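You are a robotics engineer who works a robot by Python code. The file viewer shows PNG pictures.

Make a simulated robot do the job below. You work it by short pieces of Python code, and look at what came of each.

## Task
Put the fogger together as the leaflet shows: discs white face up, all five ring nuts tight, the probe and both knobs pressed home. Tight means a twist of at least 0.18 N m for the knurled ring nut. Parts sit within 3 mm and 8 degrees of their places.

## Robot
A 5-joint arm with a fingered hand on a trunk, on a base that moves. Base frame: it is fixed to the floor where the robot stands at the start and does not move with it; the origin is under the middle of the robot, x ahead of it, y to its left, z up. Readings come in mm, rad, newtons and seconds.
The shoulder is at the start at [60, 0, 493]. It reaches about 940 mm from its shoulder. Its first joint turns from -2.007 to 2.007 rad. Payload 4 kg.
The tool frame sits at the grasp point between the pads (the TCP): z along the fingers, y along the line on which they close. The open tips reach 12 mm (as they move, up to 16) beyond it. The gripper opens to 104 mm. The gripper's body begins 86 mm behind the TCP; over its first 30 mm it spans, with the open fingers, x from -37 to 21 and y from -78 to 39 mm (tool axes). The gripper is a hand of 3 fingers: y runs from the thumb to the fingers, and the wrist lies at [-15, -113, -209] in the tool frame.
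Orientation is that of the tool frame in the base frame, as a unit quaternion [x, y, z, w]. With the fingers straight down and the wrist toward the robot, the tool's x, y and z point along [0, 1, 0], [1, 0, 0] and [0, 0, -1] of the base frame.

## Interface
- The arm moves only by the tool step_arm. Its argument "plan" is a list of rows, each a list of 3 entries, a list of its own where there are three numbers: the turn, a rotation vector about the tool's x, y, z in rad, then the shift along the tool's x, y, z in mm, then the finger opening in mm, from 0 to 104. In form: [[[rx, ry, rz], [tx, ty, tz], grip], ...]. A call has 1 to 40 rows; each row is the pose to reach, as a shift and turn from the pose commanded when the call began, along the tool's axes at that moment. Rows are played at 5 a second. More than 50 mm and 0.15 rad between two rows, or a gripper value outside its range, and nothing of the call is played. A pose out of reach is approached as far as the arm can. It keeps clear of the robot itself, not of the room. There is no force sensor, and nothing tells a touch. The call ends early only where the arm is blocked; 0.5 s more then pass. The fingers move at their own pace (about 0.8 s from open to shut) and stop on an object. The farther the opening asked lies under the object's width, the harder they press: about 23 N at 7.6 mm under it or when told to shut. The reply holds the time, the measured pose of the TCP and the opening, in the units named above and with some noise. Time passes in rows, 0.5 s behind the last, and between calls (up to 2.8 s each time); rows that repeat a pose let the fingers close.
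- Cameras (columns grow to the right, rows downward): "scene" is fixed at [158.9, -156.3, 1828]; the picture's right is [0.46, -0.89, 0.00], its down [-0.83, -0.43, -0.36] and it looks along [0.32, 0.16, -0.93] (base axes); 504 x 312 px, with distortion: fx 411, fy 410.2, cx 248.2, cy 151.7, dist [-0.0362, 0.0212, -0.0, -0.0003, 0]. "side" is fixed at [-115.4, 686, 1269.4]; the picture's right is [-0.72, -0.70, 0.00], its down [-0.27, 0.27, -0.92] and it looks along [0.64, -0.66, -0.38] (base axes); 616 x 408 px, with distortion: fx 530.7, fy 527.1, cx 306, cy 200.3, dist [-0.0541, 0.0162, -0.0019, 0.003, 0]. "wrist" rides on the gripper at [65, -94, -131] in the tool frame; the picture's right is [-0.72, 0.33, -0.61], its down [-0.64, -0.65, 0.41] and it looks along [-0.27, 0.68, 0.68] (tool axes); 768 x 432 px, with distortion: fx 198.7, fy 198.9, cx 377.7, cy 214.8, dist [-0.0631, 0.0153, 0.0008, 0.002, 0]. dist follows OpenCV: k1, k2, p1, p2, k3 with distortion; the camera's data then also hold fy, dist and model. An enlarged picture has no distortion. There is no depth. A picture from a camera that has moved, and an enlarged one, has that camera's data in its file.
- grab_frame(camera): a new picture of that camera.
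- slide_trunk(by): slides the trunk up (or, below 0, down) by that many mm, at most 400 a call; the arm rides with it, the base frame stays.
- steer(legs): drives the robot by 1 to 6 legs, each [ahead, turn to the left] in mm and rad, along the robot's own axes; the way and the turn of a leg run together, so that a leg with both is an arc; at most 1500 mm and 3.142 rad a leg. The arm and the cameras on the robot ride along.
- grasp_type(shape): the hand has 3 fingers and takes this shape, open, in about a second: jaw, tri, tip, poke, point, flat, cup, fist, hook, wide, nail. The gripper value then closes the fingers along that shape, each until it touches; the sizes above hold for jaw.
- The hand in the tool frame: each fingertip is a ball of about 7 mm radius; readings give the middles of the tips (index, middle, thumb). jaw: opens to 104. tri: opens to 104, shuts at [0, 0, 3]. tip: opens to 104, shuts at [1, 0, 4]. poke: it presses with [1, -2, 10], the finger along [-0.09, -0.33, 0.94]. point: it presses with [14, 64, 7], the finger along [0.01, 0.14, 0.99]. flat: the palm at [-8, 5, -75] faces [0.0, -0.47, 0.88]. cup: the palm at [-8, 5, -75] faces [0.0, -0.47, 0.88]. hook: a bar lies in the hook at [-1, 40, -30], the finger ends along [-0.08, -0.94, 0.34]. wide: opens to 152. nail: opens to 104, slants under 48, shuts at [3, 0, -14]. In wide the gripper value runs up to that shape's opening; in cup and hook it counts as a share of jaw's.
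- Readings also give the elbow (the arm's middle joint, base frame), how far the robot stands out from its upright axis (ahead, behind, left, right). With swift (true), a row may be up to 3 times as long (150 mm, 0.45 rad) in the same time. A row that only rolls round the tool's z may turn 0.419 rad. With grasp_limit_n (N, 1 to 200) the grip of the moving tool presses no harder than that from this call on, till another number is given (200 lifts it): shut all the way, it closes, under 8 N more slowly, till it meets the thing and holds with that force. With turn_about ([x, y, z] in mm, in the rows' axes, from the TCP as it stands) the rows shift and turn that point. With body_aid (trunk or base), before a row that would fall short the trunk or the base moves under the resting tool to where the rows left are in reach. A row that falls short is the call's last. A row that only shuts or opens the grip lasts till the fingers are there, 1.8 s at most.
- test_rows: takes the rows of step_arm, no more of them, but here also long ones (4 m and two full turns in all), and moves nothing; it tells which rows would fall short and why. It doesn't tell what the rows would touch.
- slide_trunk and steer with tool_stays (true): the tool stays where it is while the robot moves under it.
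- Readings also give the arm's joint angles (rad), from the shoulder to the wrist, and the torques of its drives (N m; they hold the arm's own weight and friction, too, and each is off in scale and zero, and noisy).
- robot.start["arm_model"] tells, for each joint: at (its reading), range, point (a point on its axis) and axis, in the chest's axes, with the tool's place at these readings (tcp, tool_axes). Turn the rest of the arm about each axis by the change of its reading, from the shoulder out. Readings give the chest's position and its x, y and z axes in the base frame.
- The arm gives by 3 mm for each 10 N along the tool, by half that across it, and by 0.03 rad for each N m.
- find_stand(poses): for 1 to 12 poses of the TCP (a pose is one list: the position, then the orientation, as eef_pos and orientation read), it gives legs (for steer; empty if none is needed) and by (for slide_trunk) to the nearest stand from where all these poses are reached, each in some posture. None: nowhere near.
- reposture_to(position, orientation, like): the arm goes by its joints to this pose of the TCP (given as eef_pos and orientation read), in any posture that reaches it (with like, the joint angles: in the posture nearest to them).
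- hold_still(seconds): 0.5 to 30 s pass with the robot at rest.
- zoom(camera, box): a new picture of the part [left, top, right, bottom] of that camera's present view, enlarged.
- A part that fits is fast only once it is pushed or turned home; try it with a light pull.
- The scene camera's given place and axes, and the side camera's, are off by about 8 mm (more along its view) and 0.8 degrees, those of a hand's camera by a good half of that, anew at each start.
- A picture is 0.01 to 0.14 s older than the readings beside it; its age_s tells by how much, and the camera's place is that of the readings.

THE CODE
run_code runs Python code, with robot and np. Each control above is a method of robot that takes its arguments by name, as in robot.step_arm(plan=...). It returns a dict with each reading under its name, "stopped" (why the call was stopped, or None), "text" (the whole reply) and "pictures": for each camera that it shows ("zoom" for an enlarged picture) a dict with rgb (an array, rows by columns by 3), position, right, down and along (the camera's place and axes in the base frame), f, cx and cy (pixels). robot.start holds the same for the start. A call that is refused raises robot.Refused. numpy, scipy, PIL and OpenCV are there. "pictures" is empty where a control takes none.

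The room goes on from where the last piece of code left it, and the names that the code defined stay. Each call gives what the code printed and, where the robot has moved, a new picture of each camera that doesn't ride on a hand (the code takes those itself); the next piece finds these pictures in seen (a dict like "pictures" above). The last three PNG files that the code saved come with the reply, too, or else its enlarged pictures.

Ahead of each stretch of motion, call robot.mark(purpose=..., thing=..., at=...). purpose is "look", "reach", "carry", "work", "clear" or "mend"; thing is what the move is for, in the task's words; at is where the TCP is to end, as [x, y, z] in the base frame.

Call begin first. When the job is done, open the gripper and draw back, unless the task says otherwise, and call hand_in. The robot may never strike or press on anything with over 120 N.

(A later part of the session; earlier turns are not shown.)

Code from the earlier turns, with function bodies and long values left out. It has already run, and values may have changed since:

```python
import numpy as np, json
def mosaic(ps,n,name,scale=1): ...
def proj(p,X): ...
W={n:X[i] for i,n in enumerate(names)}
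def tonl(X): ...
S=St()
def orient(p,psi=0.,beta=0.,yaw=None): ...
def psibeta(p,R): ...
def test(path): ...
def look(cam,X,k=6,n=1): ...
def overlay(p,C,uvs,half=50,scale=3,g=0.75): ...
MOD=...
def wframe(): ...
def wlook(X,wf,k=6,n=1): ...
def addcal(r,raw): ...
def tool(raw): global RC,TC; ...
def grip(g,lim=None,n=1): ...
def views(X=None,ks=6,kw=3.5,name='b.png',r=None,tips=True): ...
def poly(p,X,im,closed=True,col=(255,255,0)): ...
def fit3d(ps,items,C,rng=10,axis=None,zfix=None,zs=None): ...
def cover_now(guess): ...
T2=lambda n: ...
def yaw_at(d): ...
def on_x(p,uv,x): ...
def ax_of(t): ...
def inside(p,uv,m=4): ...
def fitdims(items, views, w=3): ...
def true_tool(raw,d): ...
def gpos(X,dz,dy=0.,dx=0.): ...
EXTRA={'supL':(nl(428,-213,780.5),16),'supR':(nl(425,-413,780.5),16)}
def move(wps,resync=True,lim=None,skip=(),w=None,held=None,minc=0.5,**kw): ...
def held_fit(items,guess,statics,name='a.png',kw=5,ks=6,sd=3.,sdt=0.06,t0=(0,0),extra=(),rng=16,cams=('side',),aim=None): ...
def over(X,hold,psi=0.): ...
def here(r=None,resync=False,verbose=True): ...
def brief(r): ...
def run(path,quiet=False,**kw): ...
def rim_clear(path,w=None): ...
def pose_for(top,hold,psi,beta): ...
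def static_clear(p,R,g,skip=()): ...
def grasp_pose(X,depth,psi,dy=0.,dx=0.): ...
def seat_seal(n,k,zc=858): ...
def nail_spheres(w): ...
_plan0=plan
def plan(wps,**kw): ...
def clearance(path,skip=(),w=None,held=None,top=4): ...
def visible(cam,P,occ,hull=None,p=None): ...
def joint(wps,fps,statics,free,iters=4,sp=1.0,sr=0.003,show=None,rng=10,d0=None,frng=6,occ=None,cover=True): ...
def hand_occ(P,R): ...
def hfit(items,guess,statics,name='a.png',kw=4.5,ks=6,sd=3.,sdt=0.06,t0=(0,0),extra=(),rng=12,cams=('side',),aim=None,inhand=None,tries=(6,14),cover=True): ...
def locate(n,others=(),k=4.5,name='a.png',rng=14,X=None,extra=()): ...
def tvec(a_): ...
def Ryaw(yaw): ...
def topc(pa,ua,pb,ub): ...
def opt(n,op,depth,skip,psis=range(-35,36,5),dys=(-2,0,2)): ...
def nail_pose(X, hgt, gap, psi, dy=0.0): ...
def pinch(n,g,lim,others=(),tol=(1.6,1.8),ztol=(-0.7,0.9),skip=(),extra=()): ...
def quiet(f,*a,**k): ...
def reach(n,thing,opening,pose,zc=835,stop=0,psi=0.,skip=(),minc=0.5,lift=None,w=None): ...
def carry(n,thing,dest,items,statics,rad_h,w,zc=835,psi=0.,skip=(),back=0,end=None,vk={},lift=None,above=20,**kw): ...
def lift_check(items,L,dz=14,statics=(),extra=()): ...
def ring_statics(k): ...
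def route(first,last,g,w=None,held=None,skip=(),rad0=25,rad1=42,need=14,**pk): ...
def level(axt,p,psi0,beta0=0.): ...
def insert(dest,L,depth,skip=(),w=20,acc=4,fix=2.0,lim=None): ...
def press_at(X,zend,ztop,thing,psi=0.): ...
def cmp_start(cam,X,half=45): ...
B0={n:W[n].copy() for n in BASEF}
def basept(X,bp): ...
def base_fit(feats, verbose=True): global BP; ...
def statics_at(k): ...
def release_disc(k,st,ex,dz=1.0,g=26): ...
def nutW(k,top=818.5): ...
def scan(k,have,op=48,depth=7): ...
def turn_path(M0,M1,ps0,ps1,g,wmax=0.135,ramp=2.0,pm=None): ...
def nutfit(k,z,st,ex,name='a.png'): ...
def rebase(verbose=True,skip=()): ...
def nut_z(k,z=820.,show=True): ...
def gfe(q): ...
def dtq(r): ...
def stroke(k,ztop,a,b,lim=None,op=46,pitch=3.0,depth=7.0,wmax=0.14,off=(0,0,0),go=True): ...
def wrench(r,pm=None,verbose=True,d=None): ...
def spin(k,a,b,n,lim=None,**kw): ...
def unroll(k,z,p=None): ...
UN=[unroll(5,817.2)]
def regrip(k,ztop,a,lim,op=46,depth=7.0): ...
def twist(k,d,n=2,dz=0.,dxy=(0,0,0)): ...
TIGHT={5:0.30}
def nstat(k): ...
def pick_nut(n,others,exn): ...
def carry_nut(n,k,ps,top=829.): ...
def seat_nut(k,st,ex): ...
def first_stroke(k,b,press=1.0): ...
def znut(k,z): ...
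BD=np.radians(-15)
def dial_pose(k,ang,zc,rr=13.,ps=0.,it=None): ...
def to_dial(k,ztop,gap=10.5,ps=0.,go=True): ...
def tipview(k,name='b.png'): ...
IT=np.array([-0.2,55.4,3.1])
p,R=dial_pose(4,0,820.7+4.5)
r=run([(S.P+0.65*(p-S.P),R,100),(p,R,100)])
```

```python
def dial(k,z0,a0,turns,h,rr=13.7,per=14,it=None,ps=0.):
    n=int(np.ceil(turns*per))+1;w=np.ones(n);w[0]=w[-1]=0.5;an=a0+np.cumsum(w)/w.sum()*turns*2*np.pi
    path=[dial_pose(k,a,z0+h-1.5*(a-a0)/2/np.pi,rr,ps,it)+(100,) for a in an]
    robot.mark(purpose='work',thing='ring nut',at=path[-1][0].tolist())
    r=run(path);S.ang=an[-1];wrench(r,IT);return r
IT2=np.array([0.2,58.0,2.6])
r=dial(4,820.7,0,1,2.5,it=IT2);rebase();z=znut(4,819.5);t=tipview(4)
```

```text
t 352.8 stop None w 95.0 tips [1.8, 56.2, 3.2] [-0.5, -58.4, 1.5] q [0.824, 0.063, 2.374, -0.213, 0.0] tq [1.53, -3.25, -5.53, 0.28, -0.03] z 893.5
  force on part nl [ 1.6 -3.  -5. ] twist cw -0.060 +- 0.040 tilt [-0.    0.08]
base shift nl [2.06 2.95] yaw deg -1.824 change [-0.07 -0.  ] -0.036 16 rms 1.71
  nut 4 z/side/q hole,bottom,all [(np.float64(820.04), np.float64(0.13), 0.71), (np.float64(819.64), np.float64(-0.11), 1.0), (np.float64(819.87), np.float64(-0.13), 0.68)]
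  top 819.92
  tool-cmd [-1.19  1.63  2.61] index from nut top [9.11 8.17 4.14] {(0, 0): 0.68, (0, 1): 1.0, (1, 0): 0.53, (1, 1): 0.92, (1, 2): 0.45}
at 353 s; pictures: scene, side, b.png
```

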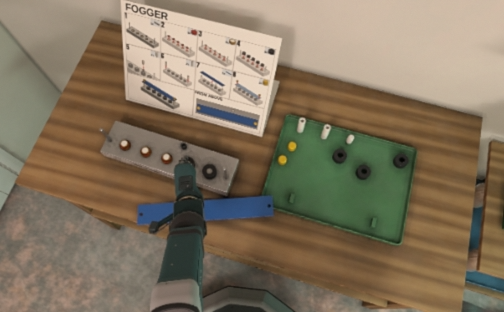

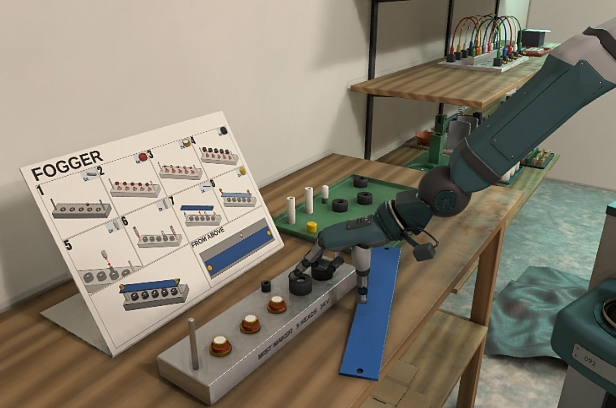

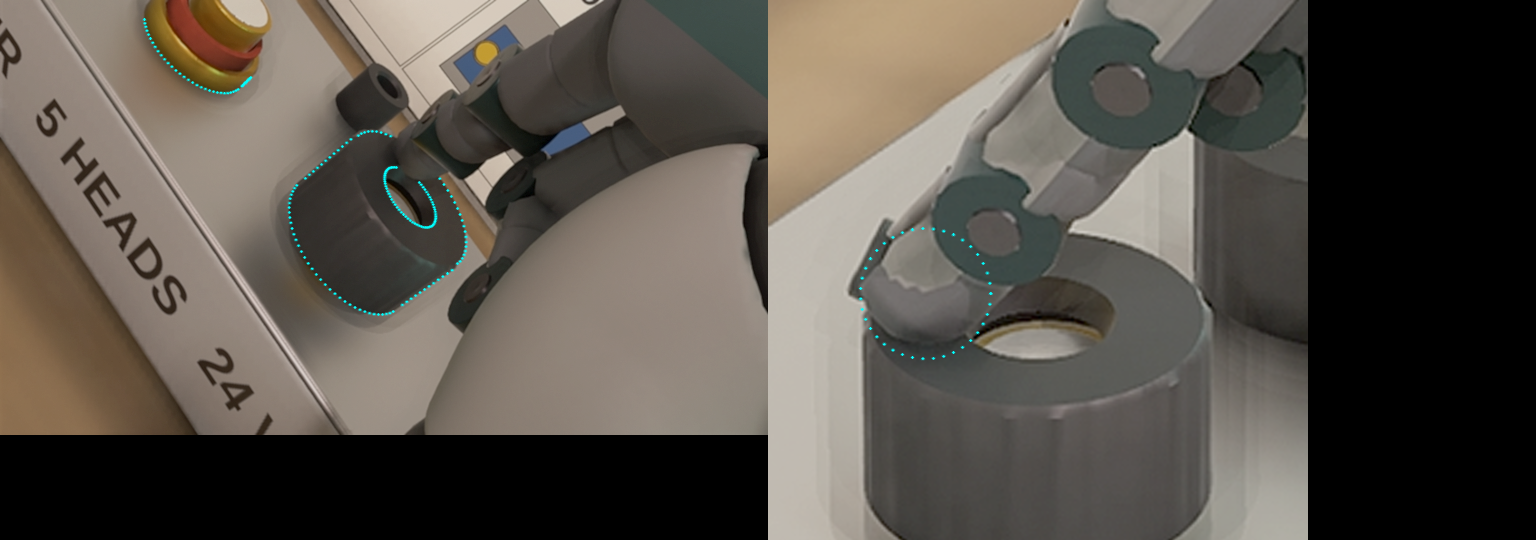

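```python
def dial(k,z0,a0,turns,h,rr=15.0,per=13,it=None,ps=0.,sink=0.9):
    n=int(np.ceil(turns*per))+1;w=np.ones(n);w[0]=w[-1]=0.5;an=a0+np.cumsum(w)/w.sum()*turns*2*np.pi
    path=[dial_pose(k,a,z0+h-sink*(a-a0)/2/np.pi,rr,ps,it)+(100,) for a in an]
    robot.mark(purpose='work',thing='ring nut',at=path[-1][0].tolist())
    r=run(path);S.ang=an[-1];wrench(r,IT);return r
IT2=np.array([0.2,57.3,2.6])
r=dial(4,z,S.ang,2,1.8,it=IT2);rebase();z1=znut(4,818.2);print(z-z1);z=z1;t=tipview(4)
```

```text
t 359.0 stop None w 98.8 tips [1.5, 59.2, 1.9] [-0.8, -56.7, 1.6] q [0.826, 0.073, 2.37, -0.216, 0.0] tq [0.67, -4.6, -7.48, -0.11, 0.0] z 893.5
  force on part nl [ 1.1 -1.4 -2.8] twist cw -0.038 +- 0.040 tilt [-0.    0.01]
base shift nl [2.06 2.95] yaw deg -1.819 change [0.01 0.01] 0.005 16 rms 1.94
  nut 4 z/side/q hole,bottom,all [(np.float64(818.56), np.float64(0.07), 0.73), (np.float64(818.02), np.float64(-0.1), 1.0), (np.float64(818.22), np.float64(-0.2), 0.7)]
  top 818.33
1.5833333333332575
  tool-cmd [-1.12  1.26  2.14] index from nut top [13.39  9.28  5.5 ] {(0, 0): 0.64, (0, 1): 1.0, (1, 0): 0.46, (1, 1): 0.87, (1, 2): 0.52}
at 360 s; pictures: scene, side, b.png
```

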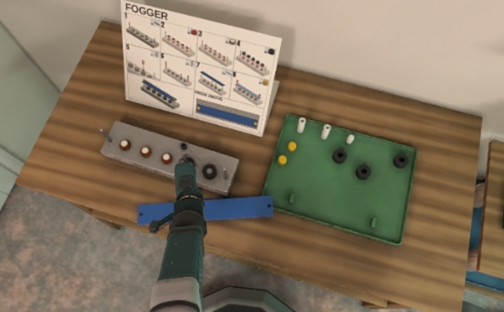

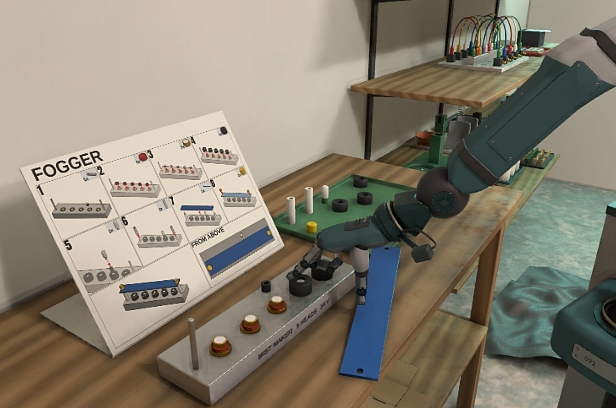

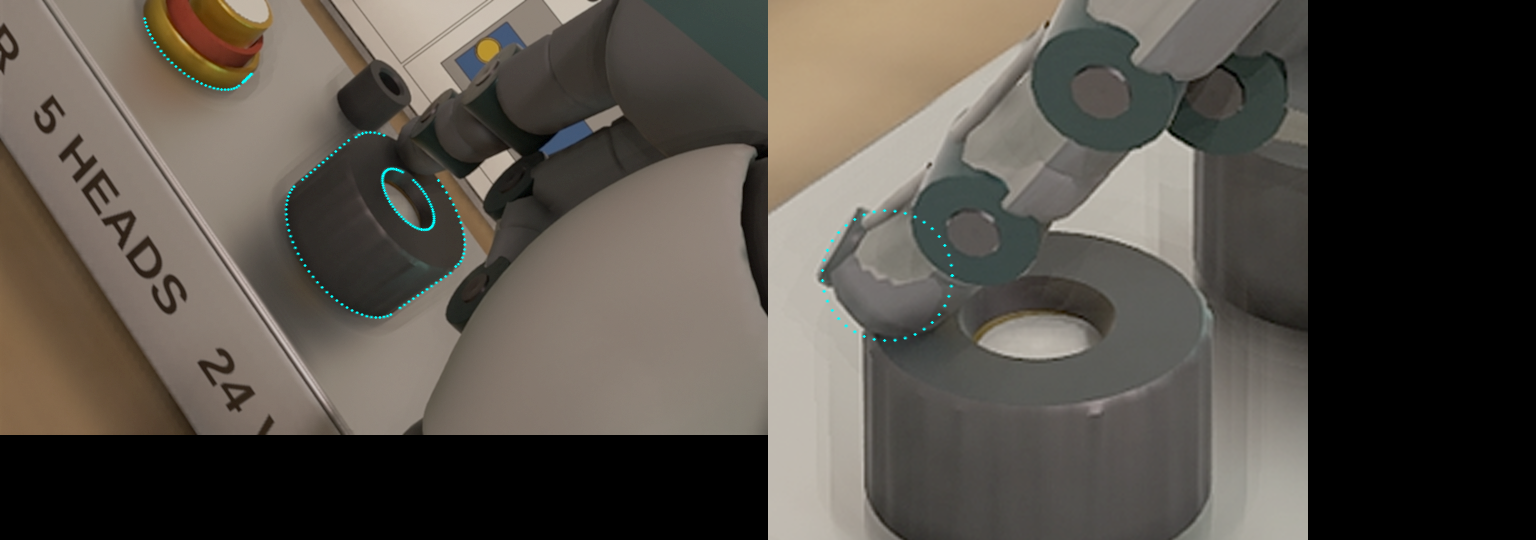

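```python
r=dial(4,z,S.ang,1.85,1.6,it=IT2,sink=0.7,rr=14.5);rebase();z1=znut(4,817.2);print(z-z1);z=z1;t=tipview(4)
```

```text
t 365.2 stop None w 95.1 tips [1.6, 58.4, 3.2] [-0.8, -56.7, 1.6] q [0.808, 0.058, 2.393, -0.225, 0.002] tq [-0.83, -3.9, -7.17, -0.18, 0.02] z 893.5
  force on part nl [ 1.4  1.9 -3.9] twist cw 0.026 +- 0.040 tilt [0.   0.04]
base shift nl [2.1  2.98] yaw deg -1.792 change [0.04 0.02] 0.026 16 rms 1.05
  nut 4 z/side/q hole,bottom,all [(np.float64(819.43), np.float64(2.24), 0.33), (np.float64(816.89), np.float64(-0.02), 1.0), (np.float64(816.97), np.float64(-0.1), 0.71)]
  top 817.83
0.503333333333444
  tool-cmd [-1.11 -1.1   3.72] index from nut top [ 2.17 14.61  4.8 ] {(0, 0): 0.69, (0, 1): 1.0, (0, 2): 0.69, (1, 0): 0.36, (1, 1): 0.73, (1, 2): 0.67}
at 365 s; pictures: scene, side, b.png
```

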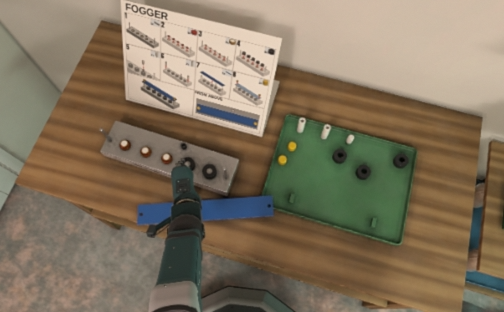

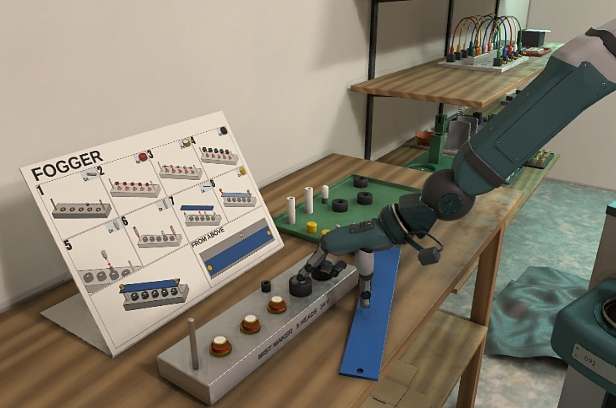

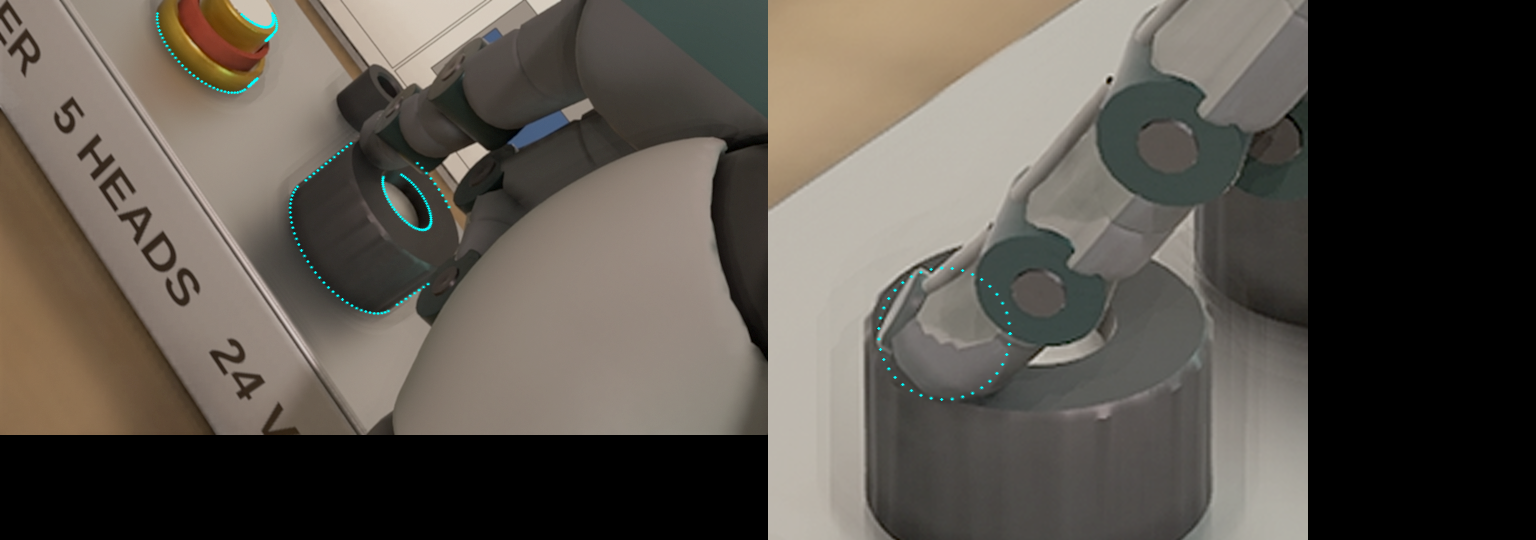

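```python
def znut(k,z):
    nut_z(k,z);v=[(a[0]+o) for a,o in zip(S.nz,(-0.2,0.3,0.1)) if a[2]>0.58 and abs(a[1])<0.6];z=float(np.mean(v));nm='n%d'%k;W[nm][2]=z;B0[nm][2]=z;print('  top',round(z,2));return z
z=znut(4,817.1)
PMT=np.array([0.8,-1.4,3.3])
def from_dial(k,a,ztop=817.1,depth=7.,op=48,go=True):
    a=np.radians(a);M=np.r_[W['ring%d'%k][:2],ztop-depth];tgt=pose_for(M,PMT,a,0)
    up=S.P+[0,0,12];ps0=S.psi
    path=_plan0([(up,ps0,BD*0.9,100),(tgt+[0,0,21],a*0.95,0,op),(tgt,a,0,op)],acc=8,rad=8,wmax=0.13)
    n=len(path);path=[(p,R,100 if i<3 else op) for i,(p,R,g) in enumerate(path)]
    sk=('floor','ring%d'%k,'s%d'%k,'d%d'%k)
    c=clearance(path,sk+('n%d'%k,),top=4);assert c[0][1][0]>2
    print('  to the nut',[[static_clear(p,R,g,[o for o in W if o!='n%d'%k]+['base'])[1] for p,R,_ in path] for g in(op,100)])
    if go:
        robot.mark(purpose='reach',thing='ring nut',at=tgt.tolist());r=run(path);here(r);S.psi=a;return r
from_dial(4,33,go=False)
```

```text
nut 4 z/side/q hole,bottom,all [(np.float64(819.57), np.float64(1.98), 0.38), (np.float64(816.94), np.float64(-0.02), 1.0), (np.float64(816.99), np.float64(-0.1), 0.68)]
  top 817.16
  clearance [('base', (4.2, 'thumb', 11)), ('d3', (9.4, 'index', 11)), ('cover5', (9.8, 'thumb', 0)), ('s3', (10.1, 'index', 11))]
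  to the nut [[-6.1, -4.6, -2.2, -1.1, 0.2, 1.7, 3.6, 6.8, 8.7, 5.0, 2.6, 2.6], [-4.0, 1.4, 3.3, 5.5, 10.3, 16.9, 23.5, 28.6, 31.9, 29.5, 21.9, 18.0]]
at 365 s; pictures: 2187_zoom.png, 2188_zoom.png, 2189_zoom.png
```

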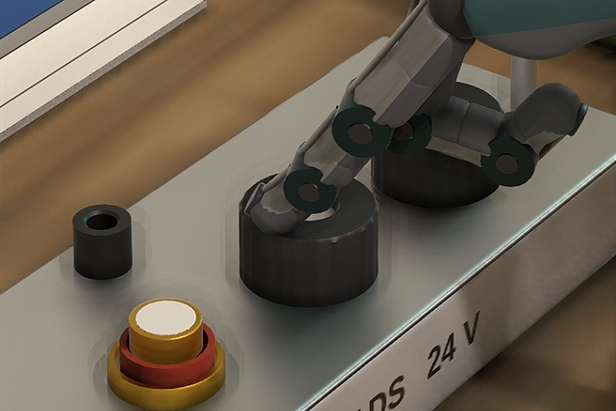

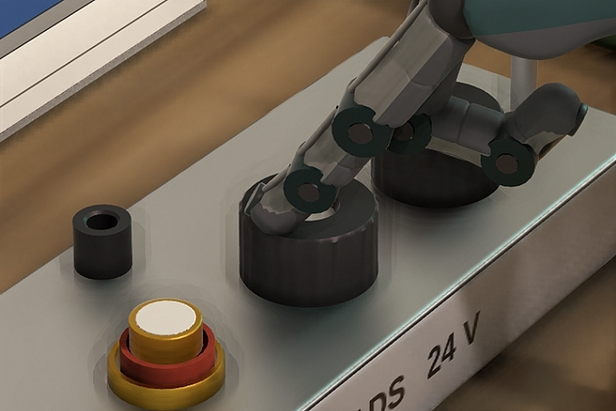

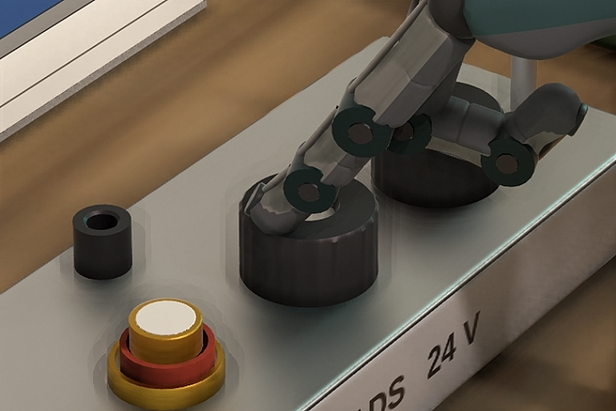

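```python
def from_dial(k,a,ztop=817.1,depth=7.,op=48,go=True,lim=16):
    a=np.radians(a);M=np.r_[W['ring%d'%k][:2],ztop-depth];tgt=pose_for(M,PMT,a,0)
    up=S.P+[0,0,17];ps0=S.psi
    path=_plan0([(up,ps0,BD*0.9,100),(tgt+[0,0,23],ps0+(a-ps0)*0.95,0,op),(tgt,a,0,op)],acc=8,rad=8,wmax=0.13)
    cl=[static_clear(p,R,op,[o for o in W if o!='n%d'%k]+['base'])[1] for p,R,_ in path];i0=max(3,1+next(i for i,c in enumerate(cl) if c>2.0))
    path=[(p,R,100 if i<i0 else op) for i,(p,R,g) in enumerate(path)];print('  narrows at',i0,'of',len(path),cl)
    sk=('floor','ring%d'%k,'s%d'%k,'d%d'%k)
    c=clearance(path,sk+('n%d'%k,),top=4);assert c[0][1][0]>2 and i0<=len(path)-6
    if go:
        robot.mark(purpose='reach',thing='ring nut',at=tgt.tolist());r=run(path,grasp_limit_n=lim);here(r);S.psi=a;S.tgt=tgt;return r
def nutcheck(k,name='a.png'):
    X=W['n%d'%k];st=[(MOD['nut'],X)]+nstat(k)[0];wf=wframe();Pr,Rr=tool(wf['raw']);sh=[]
    ps_=[wlook(X-[0,0,8],wf,4.5,2)]+[wlook(x,wf,5) for x in nstat(k)[1]]
    d,_,Q=joint(ps_,[],st,[],show=sh,d0=np.r_[0,0,0,0.75*(S.P-Pr)],rng=12,occ=hand_occ(Pr,Rr));P,R=true_tool(wf['raw'],d);S.Pv,S.Rv=P,R
    c=R.T@(X-[0,0,7]-P);print('  tool-cmd',tonl(P-S.P),'nut axis in tool',c,Q)
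    mosaic([sh[0],overlay(look('side',X,6,3),X-[0,0,8],[],108,2.5,0.6)],2,name);return c
r=from_dial(4,33);c=nutcheck(4)
```

```text
narrows at 3 of 12 [-6.1, -1.0, 2.2, 3.2, 4.0, 5.0, 6.4, 8.9, 10.1, 5.4, 2.6, 2.6]
  clearance [('base', (4.2, 'thumb', 11)), ('d3', (9.4, 'index', 11)), ('cover5', (9.8, 'thumb', 0)), ('s3', (10.1, 'index', 11))]
t 368.0 stop None w 47.3 tips [-0.8, 31.0, 3.5] [-0.3, -32.7, 3.1] q [0.771, 0.187, 2.14, 0.021, -0.75] tq [0.09, -8.22, -9.21, -0.49, 0.01] z 892.1
  read nl [430.36  87.77 813.65] dP(nl) [ 0.43 -0.14  0.28] dR(nl mrad) [-0.11  3.42 -2.66]
  tool-cmd [-0.36  0.26  0.18] nut axis in tool [ 0.45 -1.45  3.61] {(0, 0): 0.54, (1, 1): 0.63, (1, 2): 0.61, (2, 3): 0.69}
at 368 s; pictures: scene, side, a.png
```

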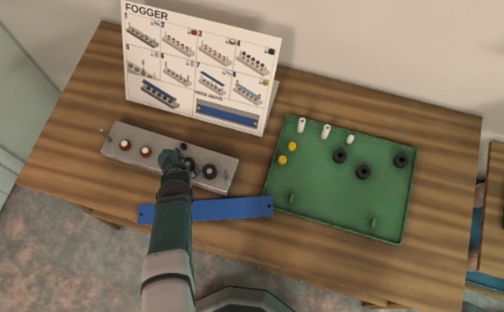

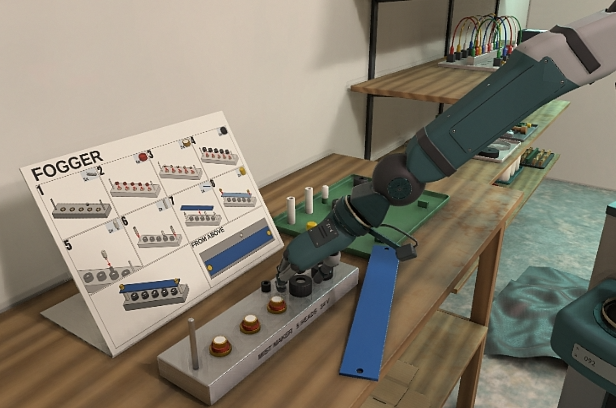

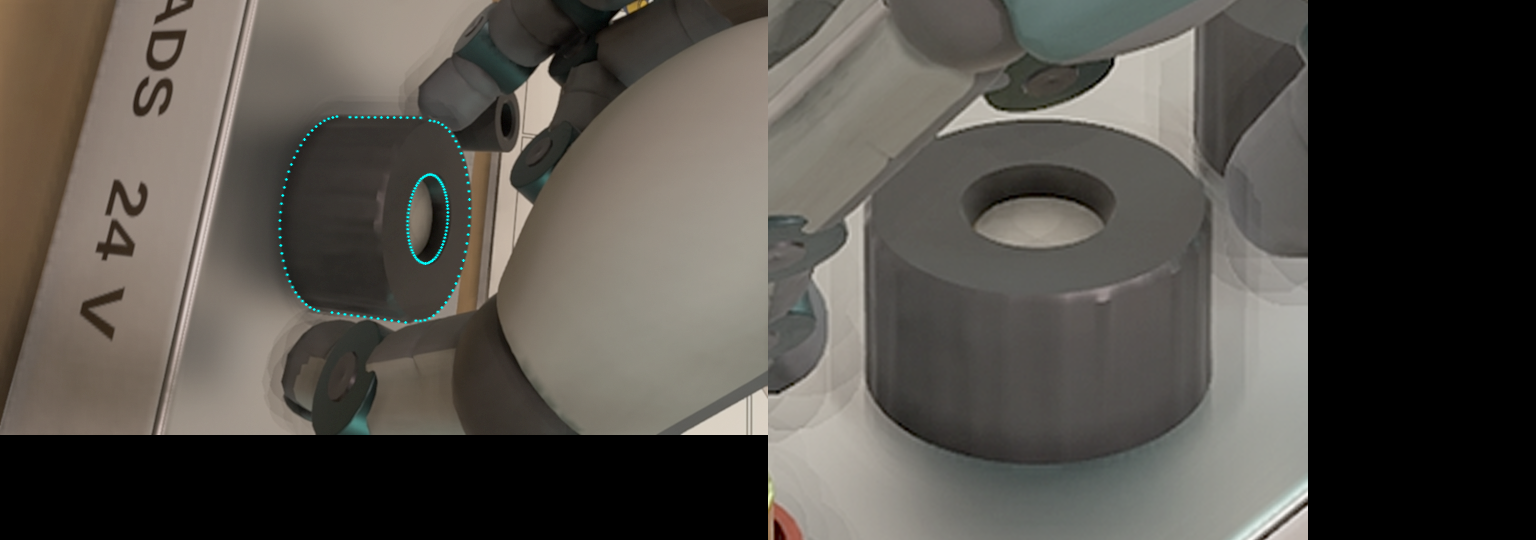

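```python
def tighten(k,b,close=False,dz=-0.8,lim=None,wmax=0.11):
    M=S.P+S.R@PMT;a=S.psi;b=np.radians(b);M1=np.r_[W['ring%d'%k][:2],M[2]+dz];M1[:2]=0.5*(M1[:2]+M[:2])
    path=([(S.P.copy(),S.R.copy(),0)] if close else [])+turn_path(M,M1,a,b,0,wmax=wmax,ramp=1.5,pm=PMT)
    c=clearance(path,('floor','ring%d'%k,'s%d'%k,'d%d'%k,'n%d'%k),w=33,top=3);assert c[0][1][0]>2
    robot.mark(purpose='work',thing='ring nut',at=path[-1][0].tolist())
    r=run(path,**({'grasp_limit_n':lim} if lim else {}));S.psi=b;d=dtq(r);x=wrench(r,PMT)
    print('  psi',np.degrees(b).round(1),'dtq',d.round(2),'by regression %.3f'%((d[4]-0.047+0.043*d[0])/0.79))
    rebase();UN.append(unroll(k,817.1));mosaic(UN[-4:],1,'b.png',1.5);return x[3]
UN=[unroll(4,817.1)]
tighten(4,-3,close=True)
```

```text
clearance [('base', (2.8, 'thumb', 9)), ('sock', (9.8, 'index', 8)), ('d3', (12.7, 'index', 0))]
t 371.5 stop None w 29.7 tips [-0.3, 20.5, 3.1] [-2.2, -24.3, 3.0] q [0.833, 0.227, 2.021, 0.246, 0.061] tq [1.42, -7.67, -7.97, -0.33, 0.04] z 892.1
  force on part nl [ 1.  -2.7 -1.8] twist cw 0.177 +- 0.035 tilt [0.   0.05]
  psi -3.0 dtq [1.67 0.67 1.6  0.14 0.01] by regression 0.046
base shift nl [2.13 2.99] yaw deg -1.77 change [0.03 0.01] 0.022 15 rms 0.8
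at 372 s; pictures: scene, side, b.png
```

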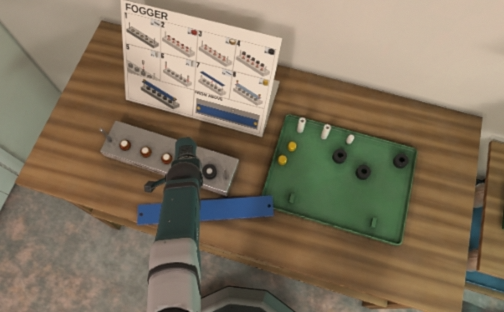

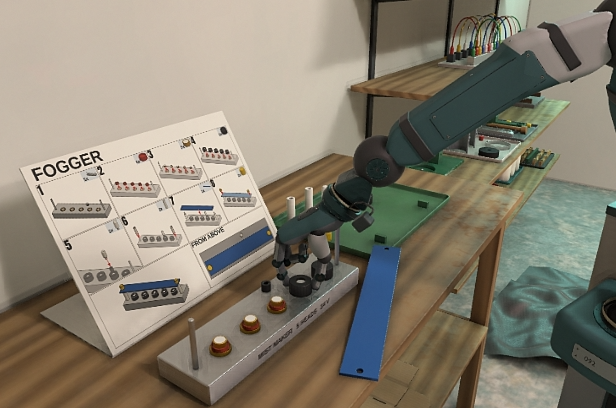

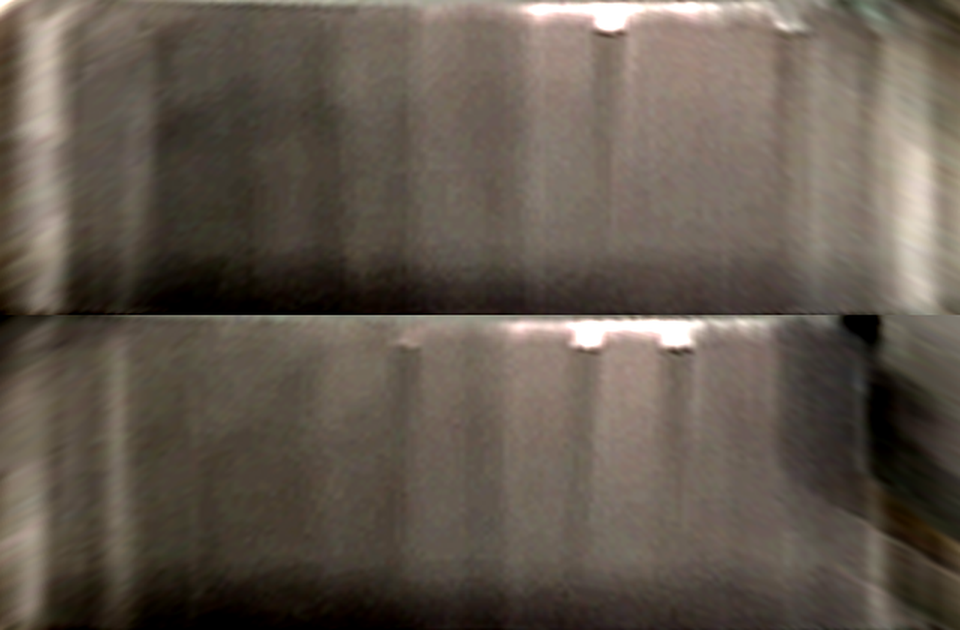

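```python
tighten(4,-21,dz=-0.3)
D=np.array([dtq(l[3]) for l in S.log if l[0]=='step' and 208<l[3]['time_s']<316])
A=np.c_[np.ones(len(D)),D[:,0],D[:,2],D[:,3]]
for cols in ([0,1],[0,1,2],[0,1,3]):
    s=np.linalg.lstsq(A[:,cols],D[:,4],rcond=None)[0];print(cols,s.round(3),np.std(A[:,cols]@s-D[:,4]).round(3))
```

```text
clearance [('base', (2.4, 'thumb', 5)), ('sock', (10.6, 'index', 0)), ('n5', (21.7, 'middle', 5))]
t 373.0 stop None w 30.0 tips [-0.3, 20.5, 3.1] [-2.2, -24.3, 3.0] q [0.857, 0.199, 2.1, 0.143, 0.459] tq [0.64, -7.34, -6.55, 0.05, 0.1] z 892.1
  force on part nl [-1.9 -2.1 -1.4] twist cw 0.287 +- 0.047 tilt [0.   0.08]
  psi -21.0 dtq [0.89 0.57 2.82 0.55 0.08] by regression 0.088
base shift nl [2.14 2.97] yaw deg -1.773 change [ 0.01 -0.01] -0.003 15 rms 0.83
[0, 1] [ 0.03 -0.03] 0.026
[0, 1, 2] [ 0.03 -0.03 -0.01] 0.025
[0, 1, 3] [ 0.03 -0.03 -0.04] 0.025
at 373 s; pictures: scene, side, b.png
```

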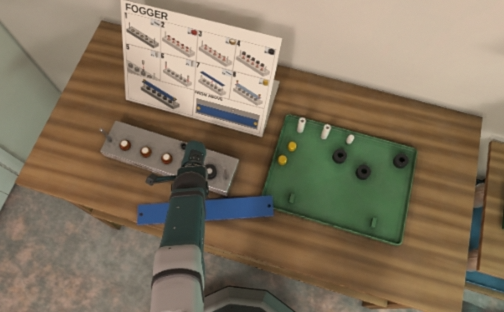

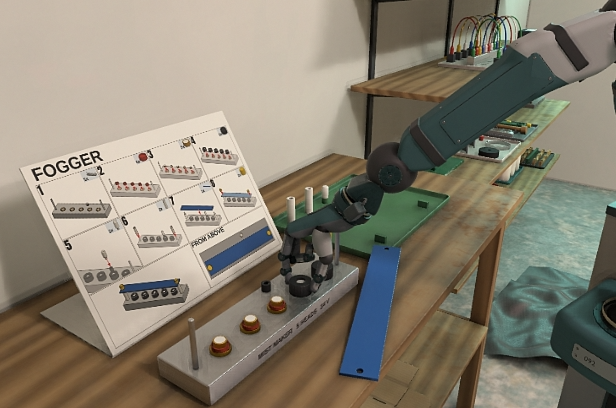

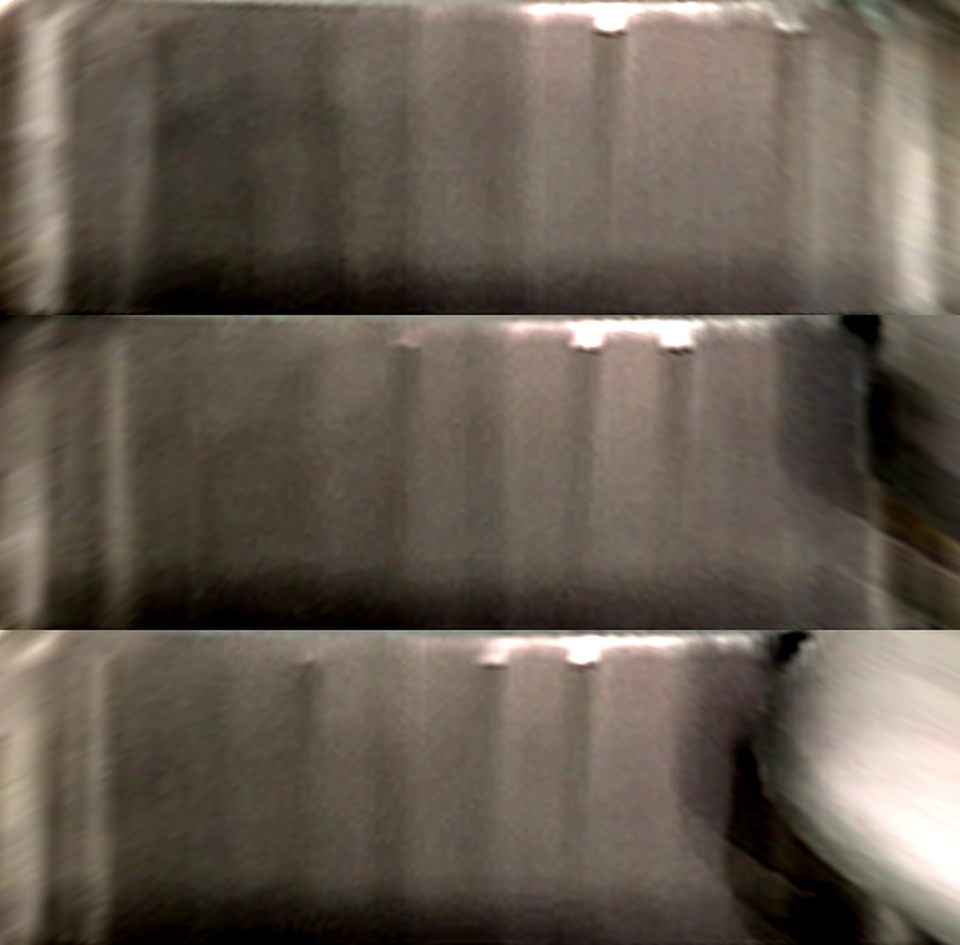

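```python
def rewind(k,a,lim,ztop=817.1,op=47,depth=7.0):
    a=np.radians(a);ps0=psibeta(S.P,S.R)[0];M=np.r_[W['ring%d'%k][:2],ztop-depth];Mn=S.P+S.R@PMT
    back=turn_path(Mn,M,ps0,a,op,wmax=0.145,ramp=1.5,pm=PMT);path=[(S.P.copy(),S.R.copy(),op)]+back
    c=clearance(path,('floor','ring%d'%k,'s%d'%k,'d%d'%k,'n%d'%k,'base'),top=3);assert c[0][1][0]>2
    robot.mark(purpose='work',thing='ring nut',at=path[-1][0].tolist())
    r=run(path,grasp_limit_n=lim);S.psi=a;return r
znut(4,817.0)
rewind(4,20,18);UN.append(unroll(4,817.1))
tighten(4,-8,close=True,dz=-0.5);znut(4,817.0)
```

```text
nut 4 z/side/q hole,bottom,all [(np.float64(817.21), np.float64(0.26), 0.77), (np.float64(816.8), np.float64(0.02), 0.96), (np.float64(816.91), np.float64(-0.01), 0.71)]
  top 817.04
  clearance [('sock', (5.8, 'index', 5)), ('n5', (17.3, 'thumb', 8)), ('s3', (20.0, 'index', 8))]
t 375.8 stop None w 47.5 tips [0.1, 31.1, 4.0] [0.3, -31.6, 2.9] q [0.796, 0.216, 2.046, 0.187, -0.447] tq [-0.27, -8.11, -9.4, -0.5, 0.06] z 892.1
  clearance [('base', (3.1, 'thumb', 8)), ('sock', (10.0, 'index', 4)), ('n5', (20.0, 'thumb', 0))]
t 378.7 stop None w 30.0 tips [2.2, 21.0, 4.5] [-6.5, -23.1, 1.8] q [0.838, 0.223, 2.033, 0.232, 0.169] tq [-0.78, -7.99, -7.57, 0.14, 0.25] z 892.1
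  force on part nl [-3.3  0.2 -0.5] twist cw 0.296 +- 0.037 tilt [0.   0.04]
  psi -8.0 dtq [-0.53  0.29  1.97  0.62  0.22] by regression 0.194
base shift nl [2.12 2.99] yaw deg -1.772 change [-0.02  0.02] 0.001 14 rms 0.83
  nut 4 z/side/q hole,bottom,all [(np.float64(817.27), np.float64(0.15), 0.73), (np.float64(816.81), np.float64(0.05), 1.0), (np.float64(816.91), np.float64(0.03), 0.77)]
  top 817.06
at 379 s; pictures: scene, side, b.png
```

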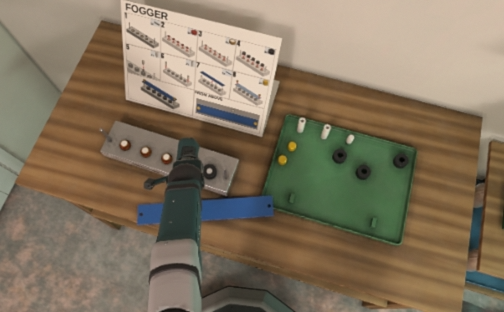

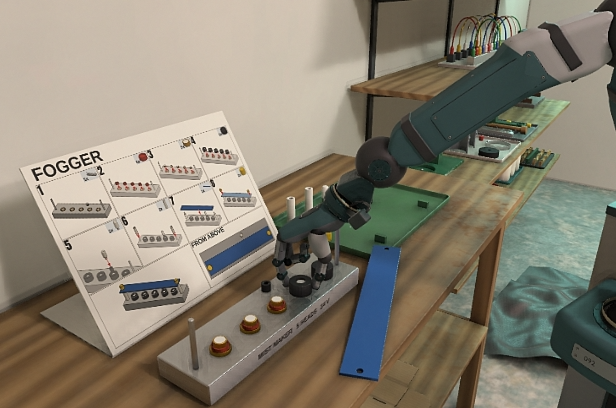

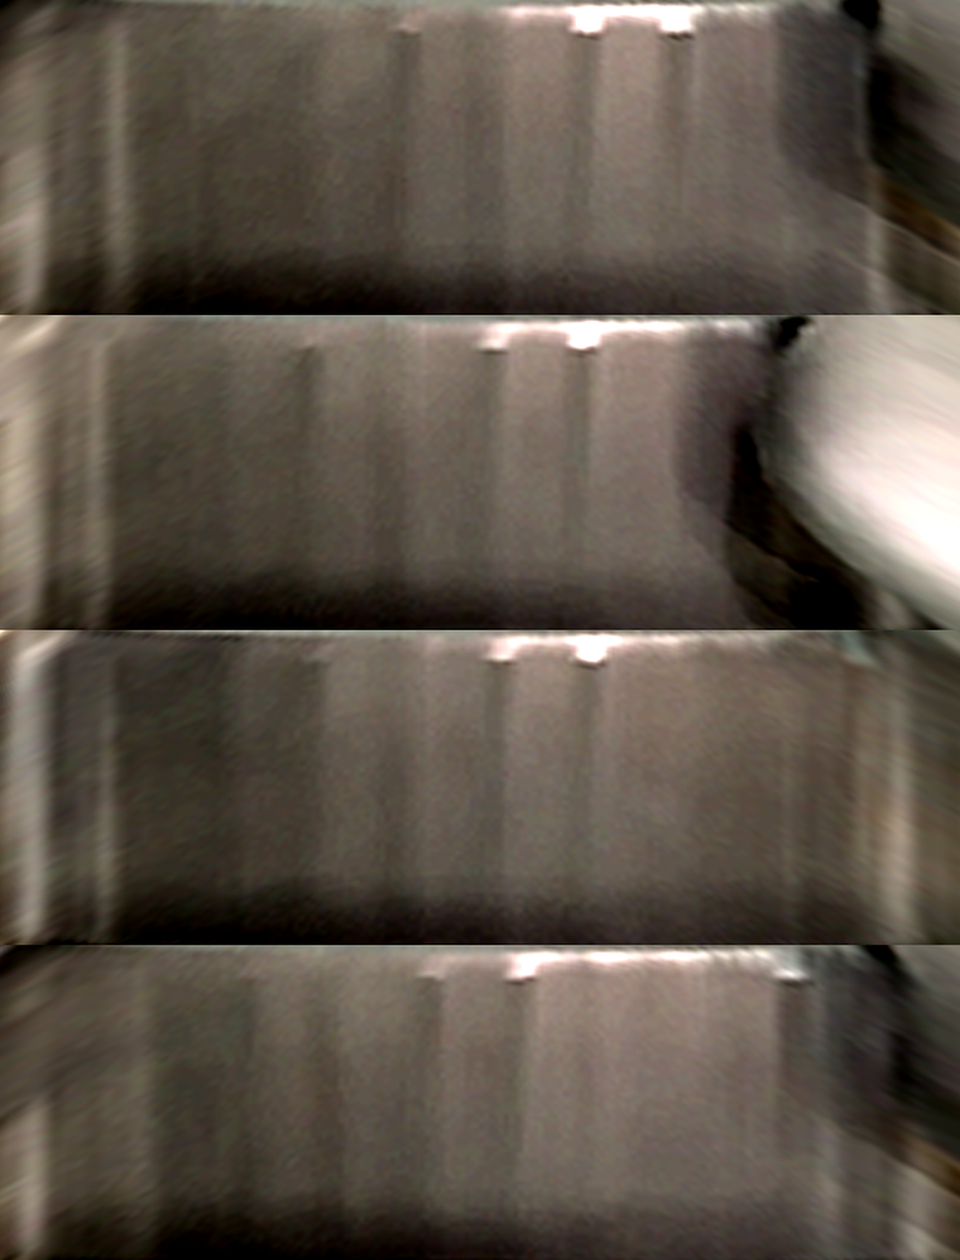

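```python
tighten(4,-19,dz=-0.2,lim=21);znut(4,817.0)
```

```text
clearance [('base', (2.8, 'thumb', 3)), ('sock', (12.3, 'index', 0)), ('n5', (23.3, 'middle', 3))]
t 379.8 stop None w 27.6 tips [-0.9, 21.4, 4.2] [-3.5, -24.2, 2.5] q [0.85, 0.206, 2.084, 0.164, 0.412] tq [-0.88, -7.37, -7.06, 0.17, 0.3] z 892.1
  force on part nl [-3.4  0.6 -1.1] twist cw 0.420 +- 0.045 tilt [0.   0.04]
  psi -19.0 dtq [-0.63  0.64  2.35  0.67  0.28] by regression 0.257
base shift nl [2.11 3.  ] yaw deg -1.784 change [-0.01  0.01] -0.012 13 rms 0.86
  nut 4 z/side/q hole,bottom,all [(np.float64(817.25), np.float64(0.17), 0.73), (np.float64(816.83), np.float64(0.03), 1.0), (np.float64(816.9), np.float64(-0.06), 0.72)]
  top 817.06
at 380 s; pictures: scene, side, b.png
```

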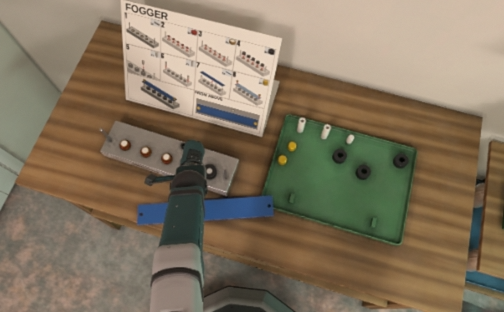

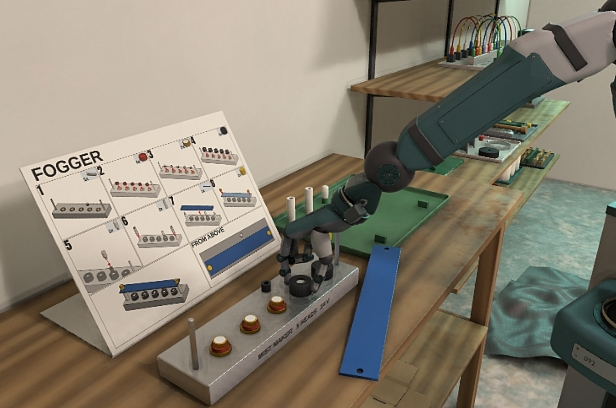

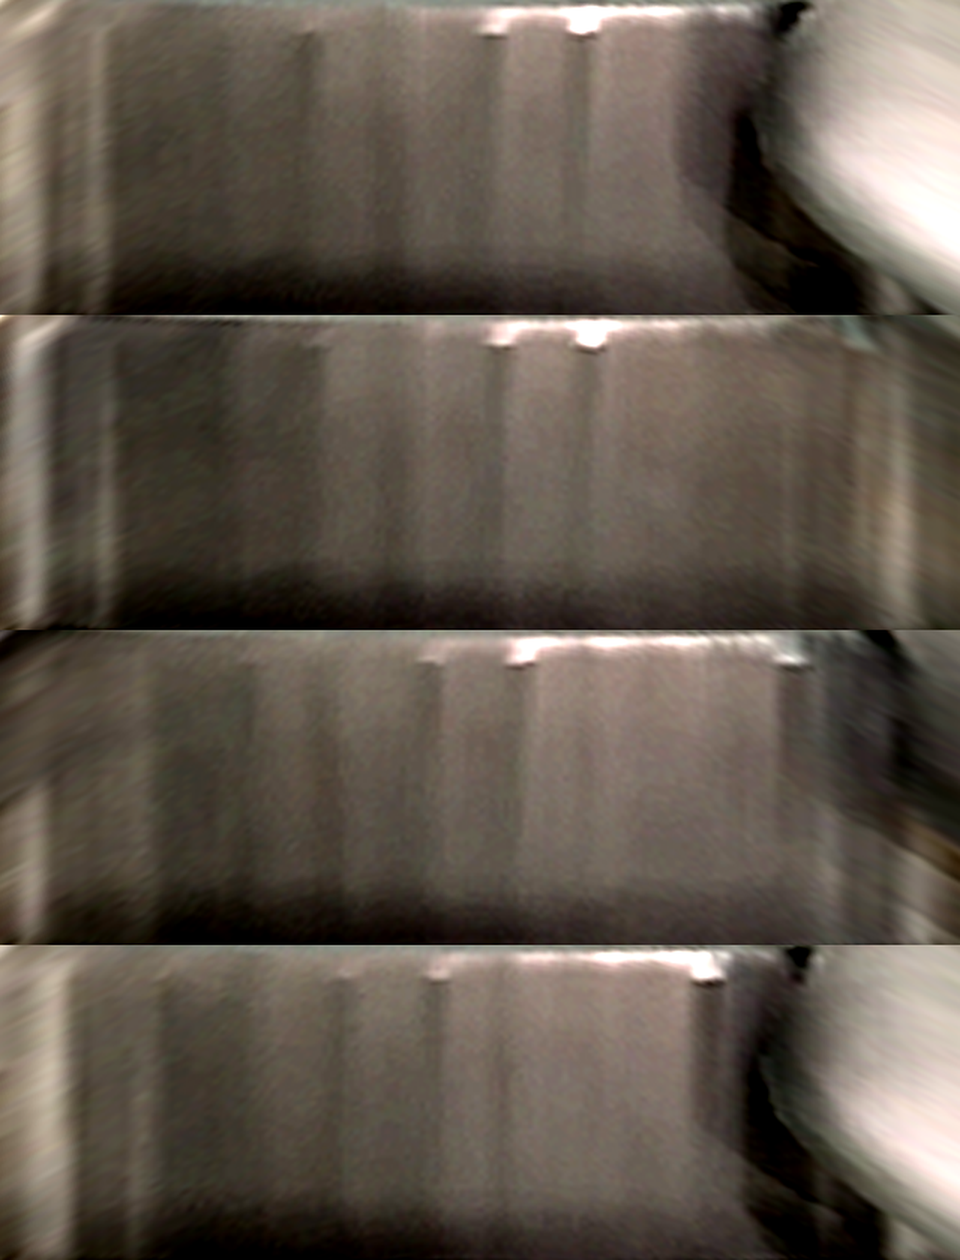

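```python
TIGHT[4]=0.35
robot.mark(purpose='clear',thing='ring nut',at=S.P.tolist())
r=grip(50);rebase()
ps=np.radians(35)
opt('nut4',50,7,[],psis=(25,30,35,40),dys=(1,));opt('nut3',50,7,[],psis=(25,30,35,40),dys=(1,))
r=reach('nut3','ring nut',50,grasp_pose(W['nut3'],7,ps,dy=1.0),zc=850,stop=20,psi=ps,skip=('s4','d4','ring4','n4'))
P,R=locate('nut3',['nut4','sp1','sp2','knob1','knob2'],extra=[W['knob1']])
```

```text
t 381.0 stop None w 50.3 tips [-0.8, 32.5, 3.7] [-0.1, -32.6, 1.7] q [0.857, 0.206, 2.086, 0.166, 0.417] tq [-0.14, -8.05, -9.63, -0.51, 0.02] z 892.1
  read nl [432.1   83.58 812.52] dP(nl) [ 0.58 -1.1   0.14] dR(nl mrad) [-2.88  5.08 -1.26]
base shift nl [2.13 2.95] yaw deg -1.777 change [ 0.03 -0.05] 0.007 14 rms 0.83
nut4 25:33.7/1(nut3 i) 30:27.0/1(nut3 i) 35:20.2/1(nut3 i) 40:13.3/1(nut3 i)
nut3 25:11.0/1(sp2 i) 30:8.6/1(sp2 i) 35:9.0/1(sp2 i) 40:10.5/1(sp2 i)
  at grasp ('sp2', 9.0, 'index', np.float64(43.3)) via [array([500.,  -0., 850.])]
  clearance [('base', (4.1, 'thumb', 0)), ('sp2', (9.1, 'index', 14)), ('sock', (16.2, 'index', 0)), ('postR', (16.4, 'thumb', 5))]
t 384.4 stop None w 50.3 tips [-0.8, 32.5, 3.7] [-0.1, -32.6, 1.7] q [1.463, 0.504, 1.714, 0.103, -0.805] tq [-0.72, -11.7, -9.56, -0.57, 0.06] z 892.1
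  read nl [ 582.36 -297.49  801.06] dP(nl) [ 1.22 -0.07  0.04] dR(nl mrad) [-1.86  4.44  0.1 ]
  seen: tool-cmd [-0.28 -0.13 -0.27] nut3 in tool [ 6.99 -0.56 15.33] [0.73, 0.98, 0.94]
at 384 s; pictures: scene, side, a.png
```

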